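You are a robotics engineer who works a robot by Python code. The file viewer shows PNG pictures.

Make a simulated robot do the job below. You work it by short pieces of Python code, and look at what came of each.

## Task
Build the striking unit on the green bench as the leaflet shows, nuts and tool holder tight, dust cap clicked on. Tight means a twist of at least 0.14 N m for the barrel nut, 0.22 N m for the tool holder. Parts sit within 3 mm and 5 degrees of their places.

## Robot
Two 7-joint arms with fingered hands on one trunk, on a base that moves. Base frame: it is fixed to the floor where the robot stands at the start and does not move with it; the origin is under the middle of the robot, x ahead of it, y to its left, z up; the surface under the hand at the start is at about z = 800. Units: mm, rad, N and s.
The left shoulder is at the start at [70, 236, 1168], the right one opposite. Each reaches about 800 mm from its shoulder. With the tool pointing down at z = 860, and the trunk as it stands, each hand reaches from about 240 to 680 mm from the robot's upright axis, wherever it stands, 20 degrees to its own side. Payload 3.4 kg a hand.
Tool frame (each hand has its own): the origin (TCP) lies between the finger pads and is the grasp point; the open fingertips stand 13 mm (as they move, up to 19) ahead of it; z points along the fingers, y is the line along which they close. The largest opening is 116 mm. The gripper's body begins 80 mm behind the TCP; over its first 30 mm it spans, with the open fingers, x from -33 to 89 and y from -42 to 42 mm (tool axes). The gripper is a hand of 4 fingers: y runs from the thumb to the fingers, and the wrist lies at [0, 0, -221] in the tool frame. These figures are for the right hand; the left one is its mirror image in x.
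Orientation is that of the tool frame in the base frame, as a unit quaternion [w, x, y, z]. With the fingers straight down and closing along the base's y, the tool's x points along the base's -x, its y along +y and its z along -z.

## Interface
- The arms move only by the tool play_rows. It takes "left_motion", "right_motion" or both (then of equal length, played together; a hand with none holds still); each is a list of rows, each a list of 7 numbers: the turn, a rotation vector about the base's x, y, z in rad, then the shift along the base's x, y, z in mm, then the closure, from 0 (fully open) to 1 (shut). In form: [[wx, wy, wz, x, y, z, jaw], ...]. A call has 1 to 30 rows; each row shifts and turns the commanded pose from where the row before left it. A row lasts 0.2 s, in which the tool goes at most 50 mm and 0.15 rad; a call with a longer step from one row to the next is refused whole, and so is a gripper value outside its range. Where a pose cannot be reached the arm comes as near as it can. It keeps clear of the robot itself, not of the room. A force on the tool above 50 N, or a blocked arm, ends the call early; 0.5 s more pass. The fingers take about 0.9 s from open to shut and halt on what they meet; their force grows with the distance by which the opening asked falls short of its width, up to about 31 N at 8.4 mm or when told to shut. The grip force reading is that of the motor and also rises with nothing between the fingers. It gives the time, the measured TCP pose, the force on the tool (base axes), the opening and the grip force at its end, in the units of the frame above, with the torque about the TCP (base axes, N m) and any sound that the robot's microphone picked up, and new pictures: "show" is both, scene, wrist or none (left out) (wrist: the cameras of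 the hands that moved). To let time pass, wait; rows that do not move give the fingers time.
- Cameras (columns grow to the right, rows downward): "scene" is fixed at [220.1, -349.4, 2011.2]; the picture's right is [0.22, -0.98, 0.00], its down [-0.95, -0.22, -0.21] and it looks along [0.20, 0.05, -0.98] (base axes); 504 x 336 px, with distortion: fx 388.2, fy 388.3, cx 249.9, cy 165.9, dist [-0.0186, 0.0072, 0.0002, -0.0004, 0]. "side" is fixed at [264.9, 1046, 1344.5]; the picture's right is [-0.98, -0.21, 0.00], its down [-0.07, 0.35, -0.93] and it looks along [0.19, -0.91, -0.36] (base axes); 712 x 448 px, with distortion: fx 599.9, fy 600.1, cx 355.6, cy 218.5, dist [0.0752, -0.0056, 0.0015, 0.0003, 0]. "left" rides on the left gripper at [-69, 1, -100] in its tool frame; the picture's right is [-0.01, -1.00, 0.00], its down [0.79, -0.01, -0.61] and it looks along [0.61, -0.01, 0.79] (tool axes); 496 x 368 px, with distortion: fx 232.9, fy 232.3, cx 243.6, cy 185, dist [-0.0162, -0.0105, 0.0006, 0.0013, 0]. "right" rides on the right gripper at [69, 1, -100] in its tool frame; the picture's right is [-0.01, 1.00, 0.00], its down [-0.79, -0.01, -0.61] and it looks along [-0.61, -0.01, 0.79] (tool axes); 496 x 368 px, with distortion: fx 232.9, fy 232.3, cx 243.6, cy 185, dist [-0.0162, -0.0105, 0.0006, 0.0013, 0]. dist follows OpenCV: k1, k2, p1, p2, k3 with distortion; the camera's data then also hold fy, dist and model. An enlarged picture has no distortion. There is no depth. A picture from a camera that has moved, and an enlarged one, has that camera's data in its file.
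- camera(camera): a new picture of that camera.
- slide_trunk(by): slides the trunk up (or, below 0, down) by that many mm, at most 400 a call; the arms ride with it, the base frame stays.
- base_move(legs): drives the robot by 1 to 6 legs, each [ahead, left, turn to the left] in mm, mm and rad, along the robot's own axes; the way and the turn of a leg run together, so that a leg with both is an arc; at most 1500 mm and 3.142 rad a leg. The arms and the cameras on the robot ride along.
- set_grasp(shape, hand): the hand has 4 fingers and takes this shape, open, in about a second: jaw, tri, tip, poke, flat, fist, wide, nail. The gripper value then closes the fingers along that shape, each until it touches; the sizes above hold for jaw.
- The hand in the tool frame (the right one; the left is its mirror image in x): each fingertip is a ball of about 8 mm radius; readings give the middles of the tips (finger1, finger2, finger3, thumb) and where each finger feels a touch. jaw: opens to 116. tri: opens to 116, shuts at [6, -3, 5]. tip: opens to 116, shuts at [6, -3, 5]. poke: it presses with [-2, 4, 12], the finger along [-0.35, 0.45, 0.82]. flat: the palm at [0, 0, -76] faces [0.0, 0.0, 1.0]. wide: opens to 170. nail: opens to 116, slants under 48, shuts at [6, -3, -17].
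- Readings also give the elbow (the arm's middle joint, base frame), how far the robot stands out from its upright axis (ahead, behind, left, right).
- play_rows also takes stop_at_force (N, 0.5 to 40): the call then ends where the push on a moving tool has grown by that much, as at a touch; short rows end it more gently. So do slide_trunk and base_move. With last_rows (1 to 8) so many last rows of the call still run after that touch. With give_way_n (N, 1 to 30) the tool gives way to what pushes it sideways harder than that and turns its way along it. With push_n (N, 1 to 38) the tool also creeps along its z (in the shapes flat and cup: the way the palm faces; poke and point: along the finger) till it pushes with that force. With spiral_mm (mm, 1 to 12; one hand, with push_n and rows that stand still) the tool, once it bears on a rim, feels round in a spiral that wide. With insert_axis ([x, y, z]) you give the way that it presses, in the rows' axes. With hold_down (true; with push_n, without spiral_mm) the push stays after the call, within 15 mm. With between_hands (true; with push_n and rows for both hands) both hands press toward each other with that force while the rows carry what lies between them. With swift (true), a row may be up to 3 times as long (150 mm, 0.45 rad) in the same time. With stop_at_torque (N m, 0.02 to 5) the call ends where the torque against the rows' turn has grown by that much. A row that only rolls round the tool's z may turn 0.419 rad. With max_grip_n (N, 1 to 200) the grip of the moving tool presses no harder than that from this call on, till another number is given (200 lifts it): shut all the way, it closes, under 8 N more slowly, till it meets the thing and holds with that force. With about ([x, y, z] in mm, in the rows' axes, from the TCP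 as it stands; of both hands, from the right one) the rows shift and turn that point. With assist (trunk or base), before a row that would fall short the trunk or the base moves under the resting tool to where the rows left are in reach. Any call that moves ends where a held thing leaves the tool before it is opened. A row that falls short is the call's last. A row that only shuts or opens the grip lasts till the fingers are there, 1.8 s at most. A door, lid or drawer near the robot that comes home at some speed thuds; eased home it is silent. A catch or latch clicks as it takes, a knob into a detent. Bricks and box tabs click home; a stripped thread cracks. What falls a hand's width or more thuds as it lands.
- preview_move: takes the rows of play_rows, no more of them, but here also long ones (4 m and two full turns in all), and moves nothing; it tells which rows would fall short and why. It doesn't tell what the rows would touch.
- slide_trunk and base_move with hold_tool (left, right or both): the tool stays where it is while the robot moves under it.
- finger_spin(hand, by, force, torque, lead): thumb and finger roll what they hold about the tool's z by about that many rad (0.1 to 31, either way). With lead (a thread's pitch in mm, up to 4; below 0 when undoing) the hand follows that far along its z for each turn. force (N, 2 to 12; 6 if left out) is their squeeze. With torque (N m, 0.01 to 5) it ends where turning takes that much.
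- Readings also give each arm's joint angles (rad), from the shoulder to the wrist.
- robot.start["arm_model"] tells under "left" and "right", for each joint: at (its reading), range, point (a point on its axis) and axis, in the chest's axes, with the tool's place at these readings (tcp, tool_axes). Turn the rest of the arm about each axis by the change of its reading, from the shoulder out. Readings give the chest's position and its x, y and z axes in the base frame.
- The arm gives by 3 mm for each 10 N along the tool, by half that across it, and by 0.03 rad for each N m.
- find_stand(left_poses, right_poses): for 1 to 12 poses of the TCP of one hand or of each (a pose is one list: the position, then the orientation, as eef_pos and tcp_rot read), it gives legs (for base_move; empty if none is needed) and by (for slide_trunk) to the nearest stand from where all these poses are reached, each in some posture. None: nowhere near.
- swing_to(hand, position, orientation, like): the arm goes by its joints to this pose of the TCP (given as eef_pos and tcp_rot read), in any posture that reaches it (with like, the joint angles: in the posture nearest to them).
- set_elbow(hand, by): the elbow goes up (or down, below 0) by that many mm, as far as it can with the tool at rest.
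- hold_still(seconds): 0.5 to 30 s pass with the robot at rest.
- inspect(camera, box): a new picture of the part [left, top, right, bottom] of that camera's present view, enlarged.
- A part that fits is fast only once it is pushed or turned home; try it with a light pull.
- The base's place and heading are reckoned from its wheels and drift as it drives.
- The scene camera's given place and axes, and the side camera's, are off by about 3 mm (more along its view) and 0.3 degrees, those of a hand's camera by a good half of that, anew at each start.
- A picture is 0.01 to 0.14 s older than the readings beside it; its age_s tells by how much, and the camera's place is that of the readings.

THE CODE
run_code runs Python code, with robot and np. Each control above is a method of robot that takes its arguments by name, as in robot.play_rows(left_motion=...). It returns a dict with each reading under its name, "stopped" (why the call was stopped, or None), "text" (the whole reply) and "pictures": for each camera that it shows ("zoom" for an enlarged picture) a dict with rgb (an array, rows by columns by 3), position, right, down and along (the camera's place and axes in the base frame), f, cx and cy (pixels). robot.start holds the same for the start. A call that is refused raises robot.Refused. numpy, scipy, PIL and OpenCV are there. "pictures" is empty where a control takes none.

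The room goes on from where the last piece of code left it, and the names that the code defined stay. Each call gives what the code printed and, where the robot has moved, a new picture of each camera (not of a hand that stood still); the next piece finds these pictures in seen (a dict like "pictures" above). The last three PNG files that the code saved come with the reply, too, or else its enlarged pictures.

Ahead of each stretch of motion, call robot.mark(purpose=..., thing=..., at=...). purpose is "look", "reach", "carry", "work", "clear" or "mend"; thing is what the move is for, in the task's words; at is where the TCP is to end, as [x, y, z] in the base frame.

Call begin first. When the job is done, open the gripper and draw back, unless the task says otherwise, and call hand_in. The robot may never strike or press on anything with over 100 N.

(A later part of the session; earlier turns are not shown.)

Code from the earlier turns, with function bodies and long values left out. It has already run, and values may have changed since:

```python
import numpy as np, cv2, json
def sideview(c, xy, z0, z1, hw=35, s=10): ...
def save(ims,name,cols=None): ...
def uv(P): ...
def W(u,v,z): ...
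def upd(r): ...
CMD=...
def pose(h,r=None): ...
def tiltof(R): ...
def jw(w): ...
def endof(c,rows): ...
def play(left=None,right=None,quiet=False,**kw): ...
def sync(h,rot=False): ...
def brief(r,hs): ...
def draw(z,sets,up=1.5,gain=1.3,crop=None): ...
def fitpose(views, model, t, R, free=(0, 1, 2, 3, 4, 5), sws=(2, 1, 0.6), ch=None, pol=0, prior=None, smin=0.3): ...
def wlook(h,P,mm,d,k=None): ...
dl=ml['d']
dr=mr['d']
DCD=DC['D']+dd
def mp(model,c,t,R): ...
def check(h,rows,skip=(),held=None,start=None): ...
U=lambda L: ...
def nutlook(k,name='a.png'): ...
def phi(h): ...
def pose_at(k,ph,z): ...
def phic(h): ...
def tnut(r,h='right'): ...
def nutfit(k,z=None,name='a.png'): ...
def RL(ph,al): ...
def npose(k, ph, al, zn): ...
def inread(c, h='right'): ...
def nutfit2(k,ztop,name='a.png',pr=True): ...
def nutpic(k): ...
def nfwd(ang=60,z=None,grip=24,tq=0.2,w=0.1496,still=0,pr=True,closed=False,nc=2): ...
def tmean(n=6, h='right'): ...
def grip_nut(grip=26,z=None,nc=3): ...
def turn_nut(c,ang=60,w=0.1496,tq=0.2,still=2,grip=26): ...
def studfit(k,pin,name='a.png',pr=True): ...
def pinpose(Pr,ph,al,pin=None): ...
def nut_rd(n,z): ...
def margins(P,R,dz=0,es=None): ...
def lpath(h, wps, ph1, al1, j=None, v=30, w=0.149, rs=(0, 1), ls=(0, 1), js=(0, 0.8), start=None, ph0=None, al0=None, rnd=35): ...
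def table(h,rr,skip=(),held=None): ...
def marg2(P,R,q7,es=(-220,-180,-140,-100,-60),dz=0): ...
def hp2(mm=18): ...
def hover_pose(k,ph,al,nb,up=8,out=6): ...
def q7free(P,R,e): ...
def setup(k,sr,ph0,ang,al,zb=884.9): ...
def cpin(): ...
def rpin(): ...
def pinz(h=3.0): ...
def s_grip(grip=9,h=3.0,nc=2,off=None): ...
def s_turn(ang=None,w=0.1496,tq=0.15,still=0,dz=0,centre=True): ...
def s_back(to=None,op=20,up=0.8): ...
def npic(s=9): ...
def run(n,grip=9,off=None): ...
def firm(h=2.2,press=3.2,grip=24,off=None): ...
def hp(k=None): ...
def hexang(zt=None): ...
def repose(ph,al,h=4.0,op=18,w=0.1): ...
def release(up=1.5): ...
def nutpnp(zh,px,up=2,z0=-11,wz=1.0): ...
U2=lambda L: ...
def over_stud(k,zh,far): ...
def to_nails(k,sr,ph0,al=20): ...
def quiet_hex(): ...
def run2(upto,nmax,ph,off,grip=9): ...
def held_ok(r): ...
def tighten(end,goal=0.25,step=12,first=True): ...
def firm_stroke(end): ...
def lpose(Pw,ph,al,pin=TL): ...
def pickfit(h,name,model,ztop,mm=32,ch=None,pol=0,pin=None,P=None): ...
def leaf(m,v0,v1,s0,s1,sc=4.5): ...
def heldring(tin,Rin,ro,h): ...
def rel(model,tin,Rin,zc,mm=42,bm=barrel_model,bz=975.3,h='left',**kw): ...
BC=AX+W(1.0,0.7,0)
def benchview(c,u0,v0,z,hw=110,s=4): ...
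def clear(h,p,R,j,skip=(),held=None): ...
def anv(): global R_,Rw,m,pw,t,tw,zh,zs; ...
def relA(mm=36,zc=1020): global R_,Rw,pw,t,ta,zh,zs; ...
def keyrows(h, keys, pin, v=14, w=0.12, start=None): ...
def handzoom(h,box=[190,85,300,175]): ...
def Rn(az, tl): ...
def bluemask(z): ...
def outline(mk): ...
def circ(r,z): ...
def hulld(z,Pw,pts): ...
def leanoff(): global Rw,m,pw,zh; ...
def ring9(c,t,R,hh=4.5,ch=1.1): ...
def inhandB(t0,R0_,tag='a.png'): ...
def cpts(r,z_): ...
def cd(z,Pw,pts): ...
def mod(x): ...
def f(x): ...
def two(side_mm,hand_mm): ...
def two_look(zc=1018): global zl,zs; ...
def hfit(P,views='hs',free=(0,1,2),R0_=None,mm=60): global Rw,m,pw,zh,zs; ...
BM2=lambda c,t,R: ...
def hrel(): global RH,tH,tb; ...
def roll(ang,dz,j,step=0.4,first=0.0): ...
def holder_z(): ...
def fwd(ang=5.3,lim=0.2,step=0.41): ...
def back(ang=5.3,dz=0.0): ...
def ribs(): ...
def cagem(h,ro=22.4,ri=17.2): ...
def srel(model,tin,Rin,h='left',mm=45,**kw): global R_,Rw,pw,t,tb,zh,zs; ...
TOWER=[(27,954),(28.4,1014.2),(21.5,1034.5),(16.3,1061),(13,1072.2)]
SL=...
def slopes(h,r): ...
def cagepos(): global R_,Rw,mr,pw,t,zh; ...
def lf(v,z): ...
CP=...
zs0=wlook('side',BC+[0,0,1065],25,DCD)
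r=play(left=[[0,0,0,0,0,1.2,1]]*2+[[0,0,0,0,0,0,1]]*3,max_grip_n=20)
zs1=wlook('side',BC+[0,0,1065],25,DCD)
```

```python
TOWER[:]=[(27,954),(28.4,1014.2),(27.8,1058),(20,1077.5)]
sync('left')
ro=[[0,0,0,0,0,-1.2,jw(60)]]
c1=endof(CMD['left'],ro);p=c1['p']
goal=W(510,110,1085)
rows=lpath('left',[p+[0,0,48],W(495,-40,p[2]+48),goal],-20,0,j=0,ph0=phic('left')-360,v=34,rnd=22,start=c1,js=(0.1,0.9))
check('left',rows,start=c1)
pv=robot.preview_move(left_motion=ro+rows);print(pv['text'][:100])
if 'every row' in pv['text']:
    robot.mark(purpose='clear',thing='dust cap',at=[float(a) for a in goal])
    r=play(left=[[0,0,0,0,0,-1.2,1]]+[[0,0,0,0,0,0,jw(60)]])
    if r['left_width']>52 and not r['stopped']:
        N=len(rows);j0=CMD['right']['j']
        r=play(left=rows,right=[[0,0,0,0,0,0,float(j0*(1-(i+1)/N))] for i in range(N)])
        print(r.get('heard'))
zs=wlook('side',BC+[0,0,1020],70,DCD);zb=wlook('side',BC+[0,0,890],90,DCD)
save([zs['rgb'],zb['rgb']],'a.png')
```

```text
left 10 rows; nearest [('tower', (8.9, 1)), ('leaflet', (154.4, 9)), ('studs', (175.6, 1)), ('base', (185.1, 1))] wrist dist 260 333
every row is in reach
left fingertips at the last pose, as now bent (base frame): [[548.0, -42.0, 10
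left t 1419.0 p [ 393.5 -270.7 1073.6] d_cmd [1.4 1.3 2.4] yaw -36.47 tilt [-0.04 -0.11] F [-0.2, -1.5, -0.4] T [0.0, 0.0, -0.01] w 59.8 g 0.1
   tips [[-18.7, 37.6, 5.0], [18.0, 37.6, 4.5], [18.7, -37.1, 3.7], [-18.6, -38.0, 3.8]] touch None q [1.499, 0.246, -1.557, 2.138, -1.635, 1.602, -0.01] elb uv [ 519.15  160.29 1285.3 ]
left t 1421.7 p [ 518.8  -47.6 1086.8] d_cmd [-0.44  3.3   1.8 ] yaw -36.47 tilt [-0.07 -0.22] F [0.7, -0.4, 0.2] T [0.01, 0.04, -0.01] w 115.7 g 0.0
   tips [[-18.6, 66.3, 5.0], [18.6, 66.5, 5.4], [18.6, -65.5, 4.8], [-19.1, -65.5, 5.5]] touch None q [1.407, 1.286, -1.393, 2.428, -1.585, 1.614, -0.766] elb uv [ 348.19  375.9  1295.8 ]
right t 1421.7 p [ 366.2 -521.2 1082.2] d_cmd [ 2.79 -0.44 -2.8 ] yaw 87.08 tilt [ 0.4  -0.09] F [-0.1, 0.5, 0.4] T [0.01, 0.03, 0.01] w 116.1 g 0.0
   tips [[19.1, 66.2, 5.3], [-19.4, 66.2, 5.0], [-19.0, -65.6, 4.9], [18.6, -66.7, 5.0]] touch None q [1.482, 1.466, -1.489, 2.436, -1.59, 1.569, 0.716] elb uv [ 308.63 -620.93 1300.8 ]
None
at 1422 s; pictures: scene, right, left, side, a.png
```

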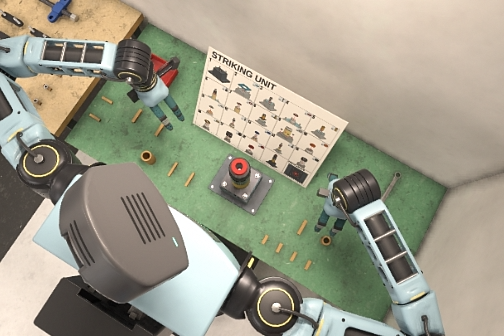

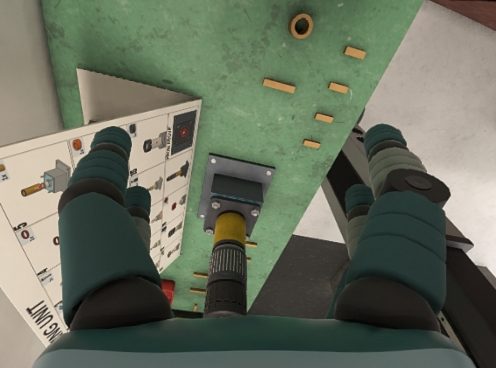

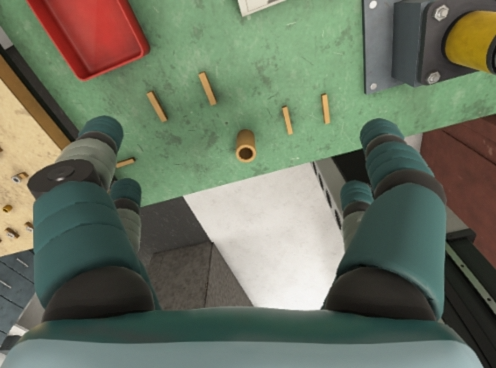

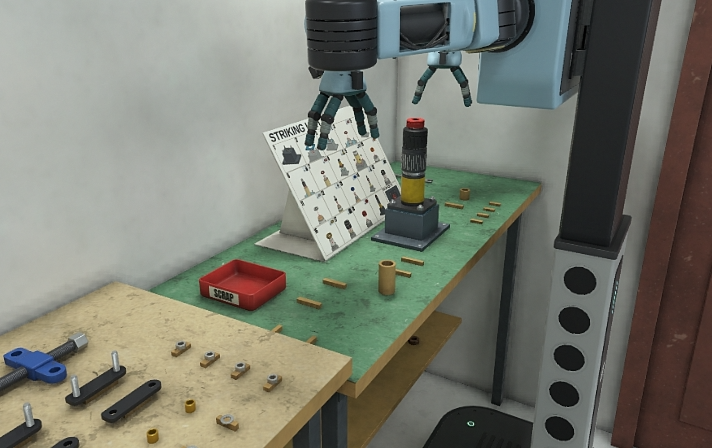

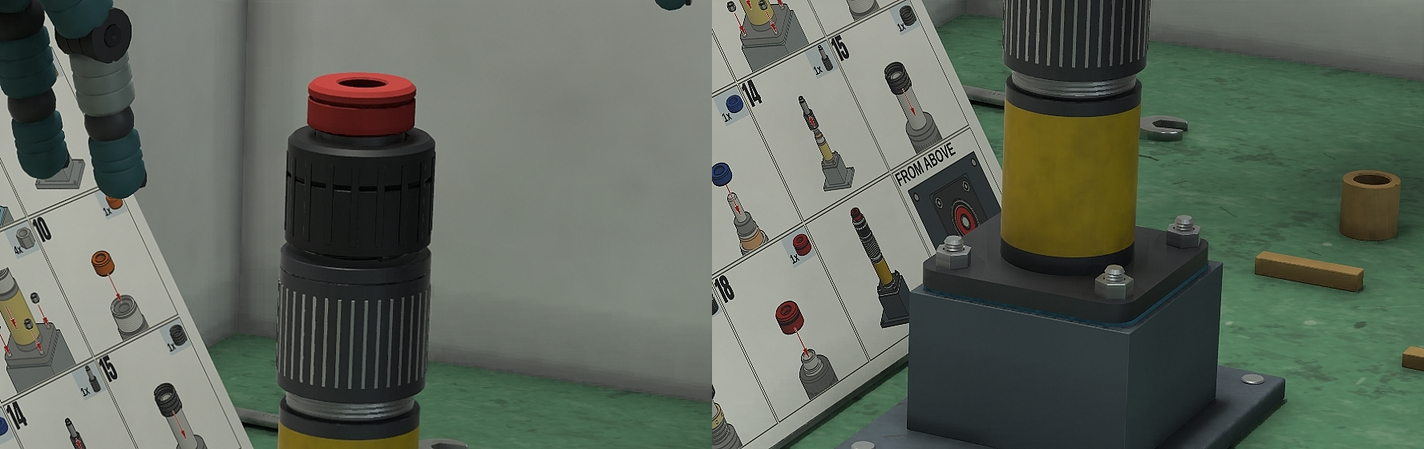

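```python
zs=wlook('side',BC+[0,0,1045],45,DCD);zr=wlook('right',BC+[0,0,1030],45,dr)
tk,Rk,info=fitpose([zs],CP,BC+W(-0.1,-0.3,0)+[0,0,1077.3],np.eye(3),free=(0,2,4),sws=(1.5,0.8,0.5));print('cap',uv(tk-BC),tiltof(Rk),info)
ts,Rs,info=fitpose([zs,zr],SL,BC+W(-0.1,-0.3,0)+[0,0,1058],np.eye(3),free=(0,1,2,3,4),sws=(1.5,0.8,0.5),prior=[2,2,1,2,2,2]);print('sleeve',uv(ts-BC),tiltof(Rs),info)
sc=robot.camera(camera='scene')['pictures']['scene'];sd=robot.camera(camera='side')['pictures']['side']
z=robot.inspect(camera='scene',box=[200,140,300,215])['pictures']['zoom']
zl=robot.inspect(camera='side',box=[352,178,412,238])['pictures']['zoom']
save([robot.start['pictures']['scene']['rgb'],sc['rgb'],z['rgb'],robot.start['pictures']['side']['rgb'],sd['rgb'],zl['rgb']],'a.png',cols=2) if False else None
save([robot.start['pictures']['scene']['rgb'],sc['rgb'],robot.start['pictures']['side']['rgb'],sd['rgb']],'a.png',cols=2)
save([z['rgb'],draw(zs,[mp(CP,zs,tk,Rk),mp(SL,zs,ts,Rs)]),zl['rgb']],'b.png',cols=2)
```

```text
cap [  -0.01   -0.27 1077.66] [0.12 0.  ] {'n': 68, 'med': 0.22, 'inl': 0.97}
sleeve [  -0.82    0.01 1057.83] [-0.37  0.19] {'n': 102, 'med': 0.29, 'inl': 0.92}
at 1422 s; pictures: a.png
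```

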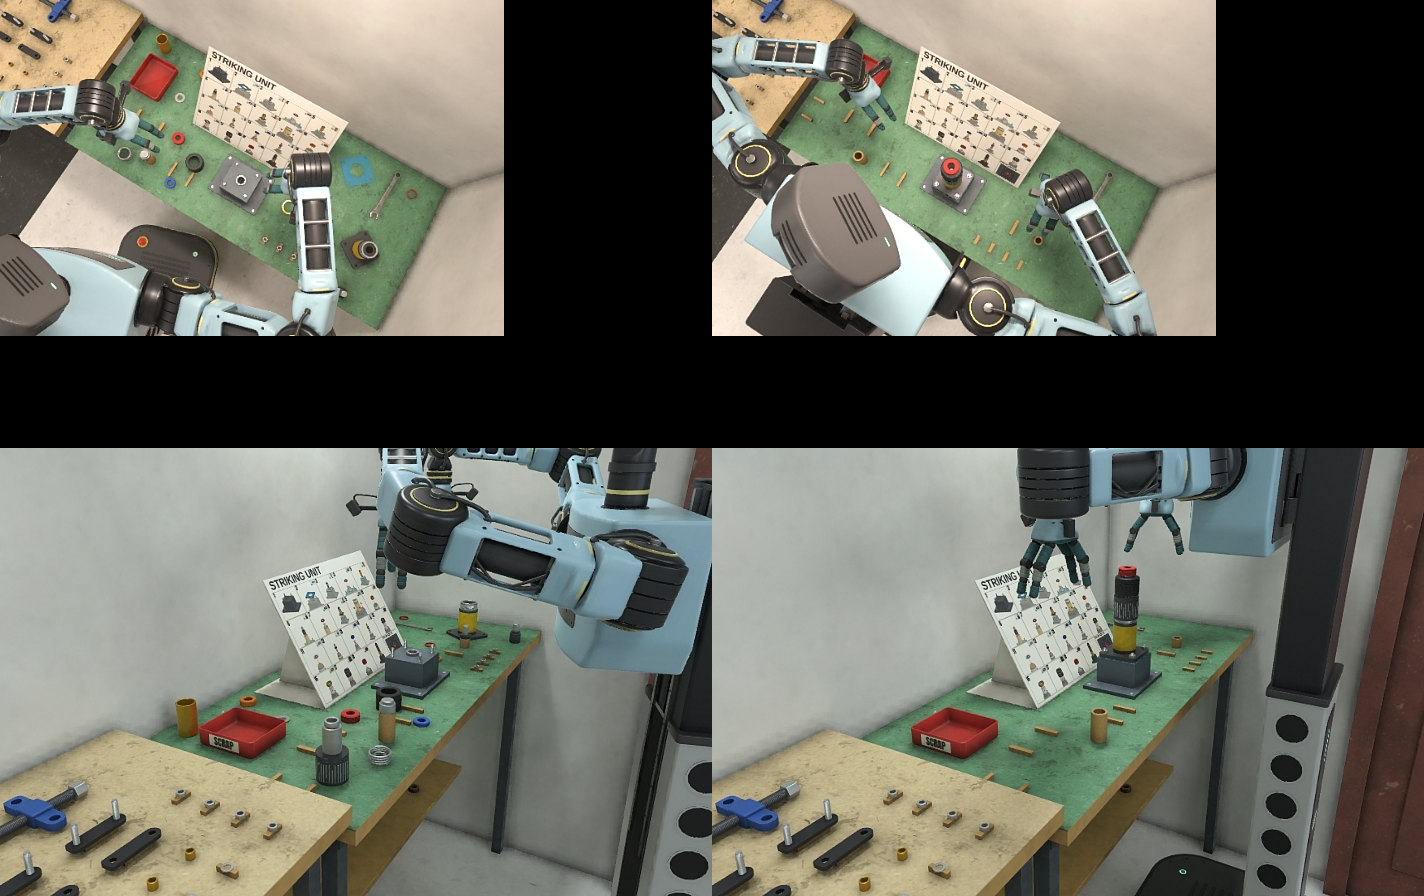

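```python
zn=wlook('right',BC+[0,0,872],60,dr);zl2=wlook('left',BC+[0,0,872],60,dl)
save([z['rgb'],zl['rgb'],zn['rgb'],zl2['rgb']],'c.png',cols=2)
```

```text
at 1422 s; pictures: c.png
```

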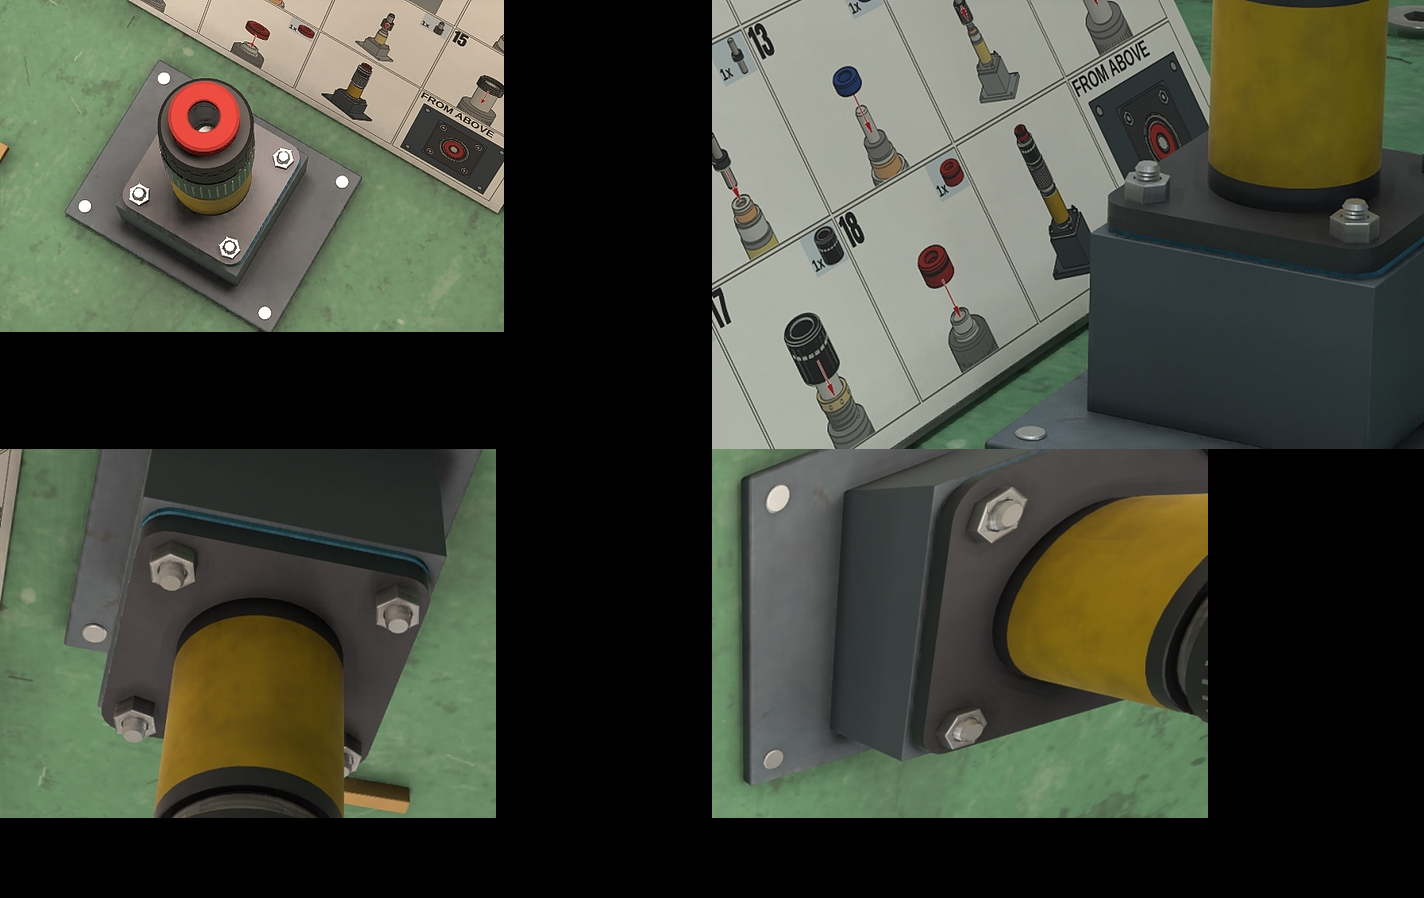

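Request:
hand_in()

```text
Handed in.
```

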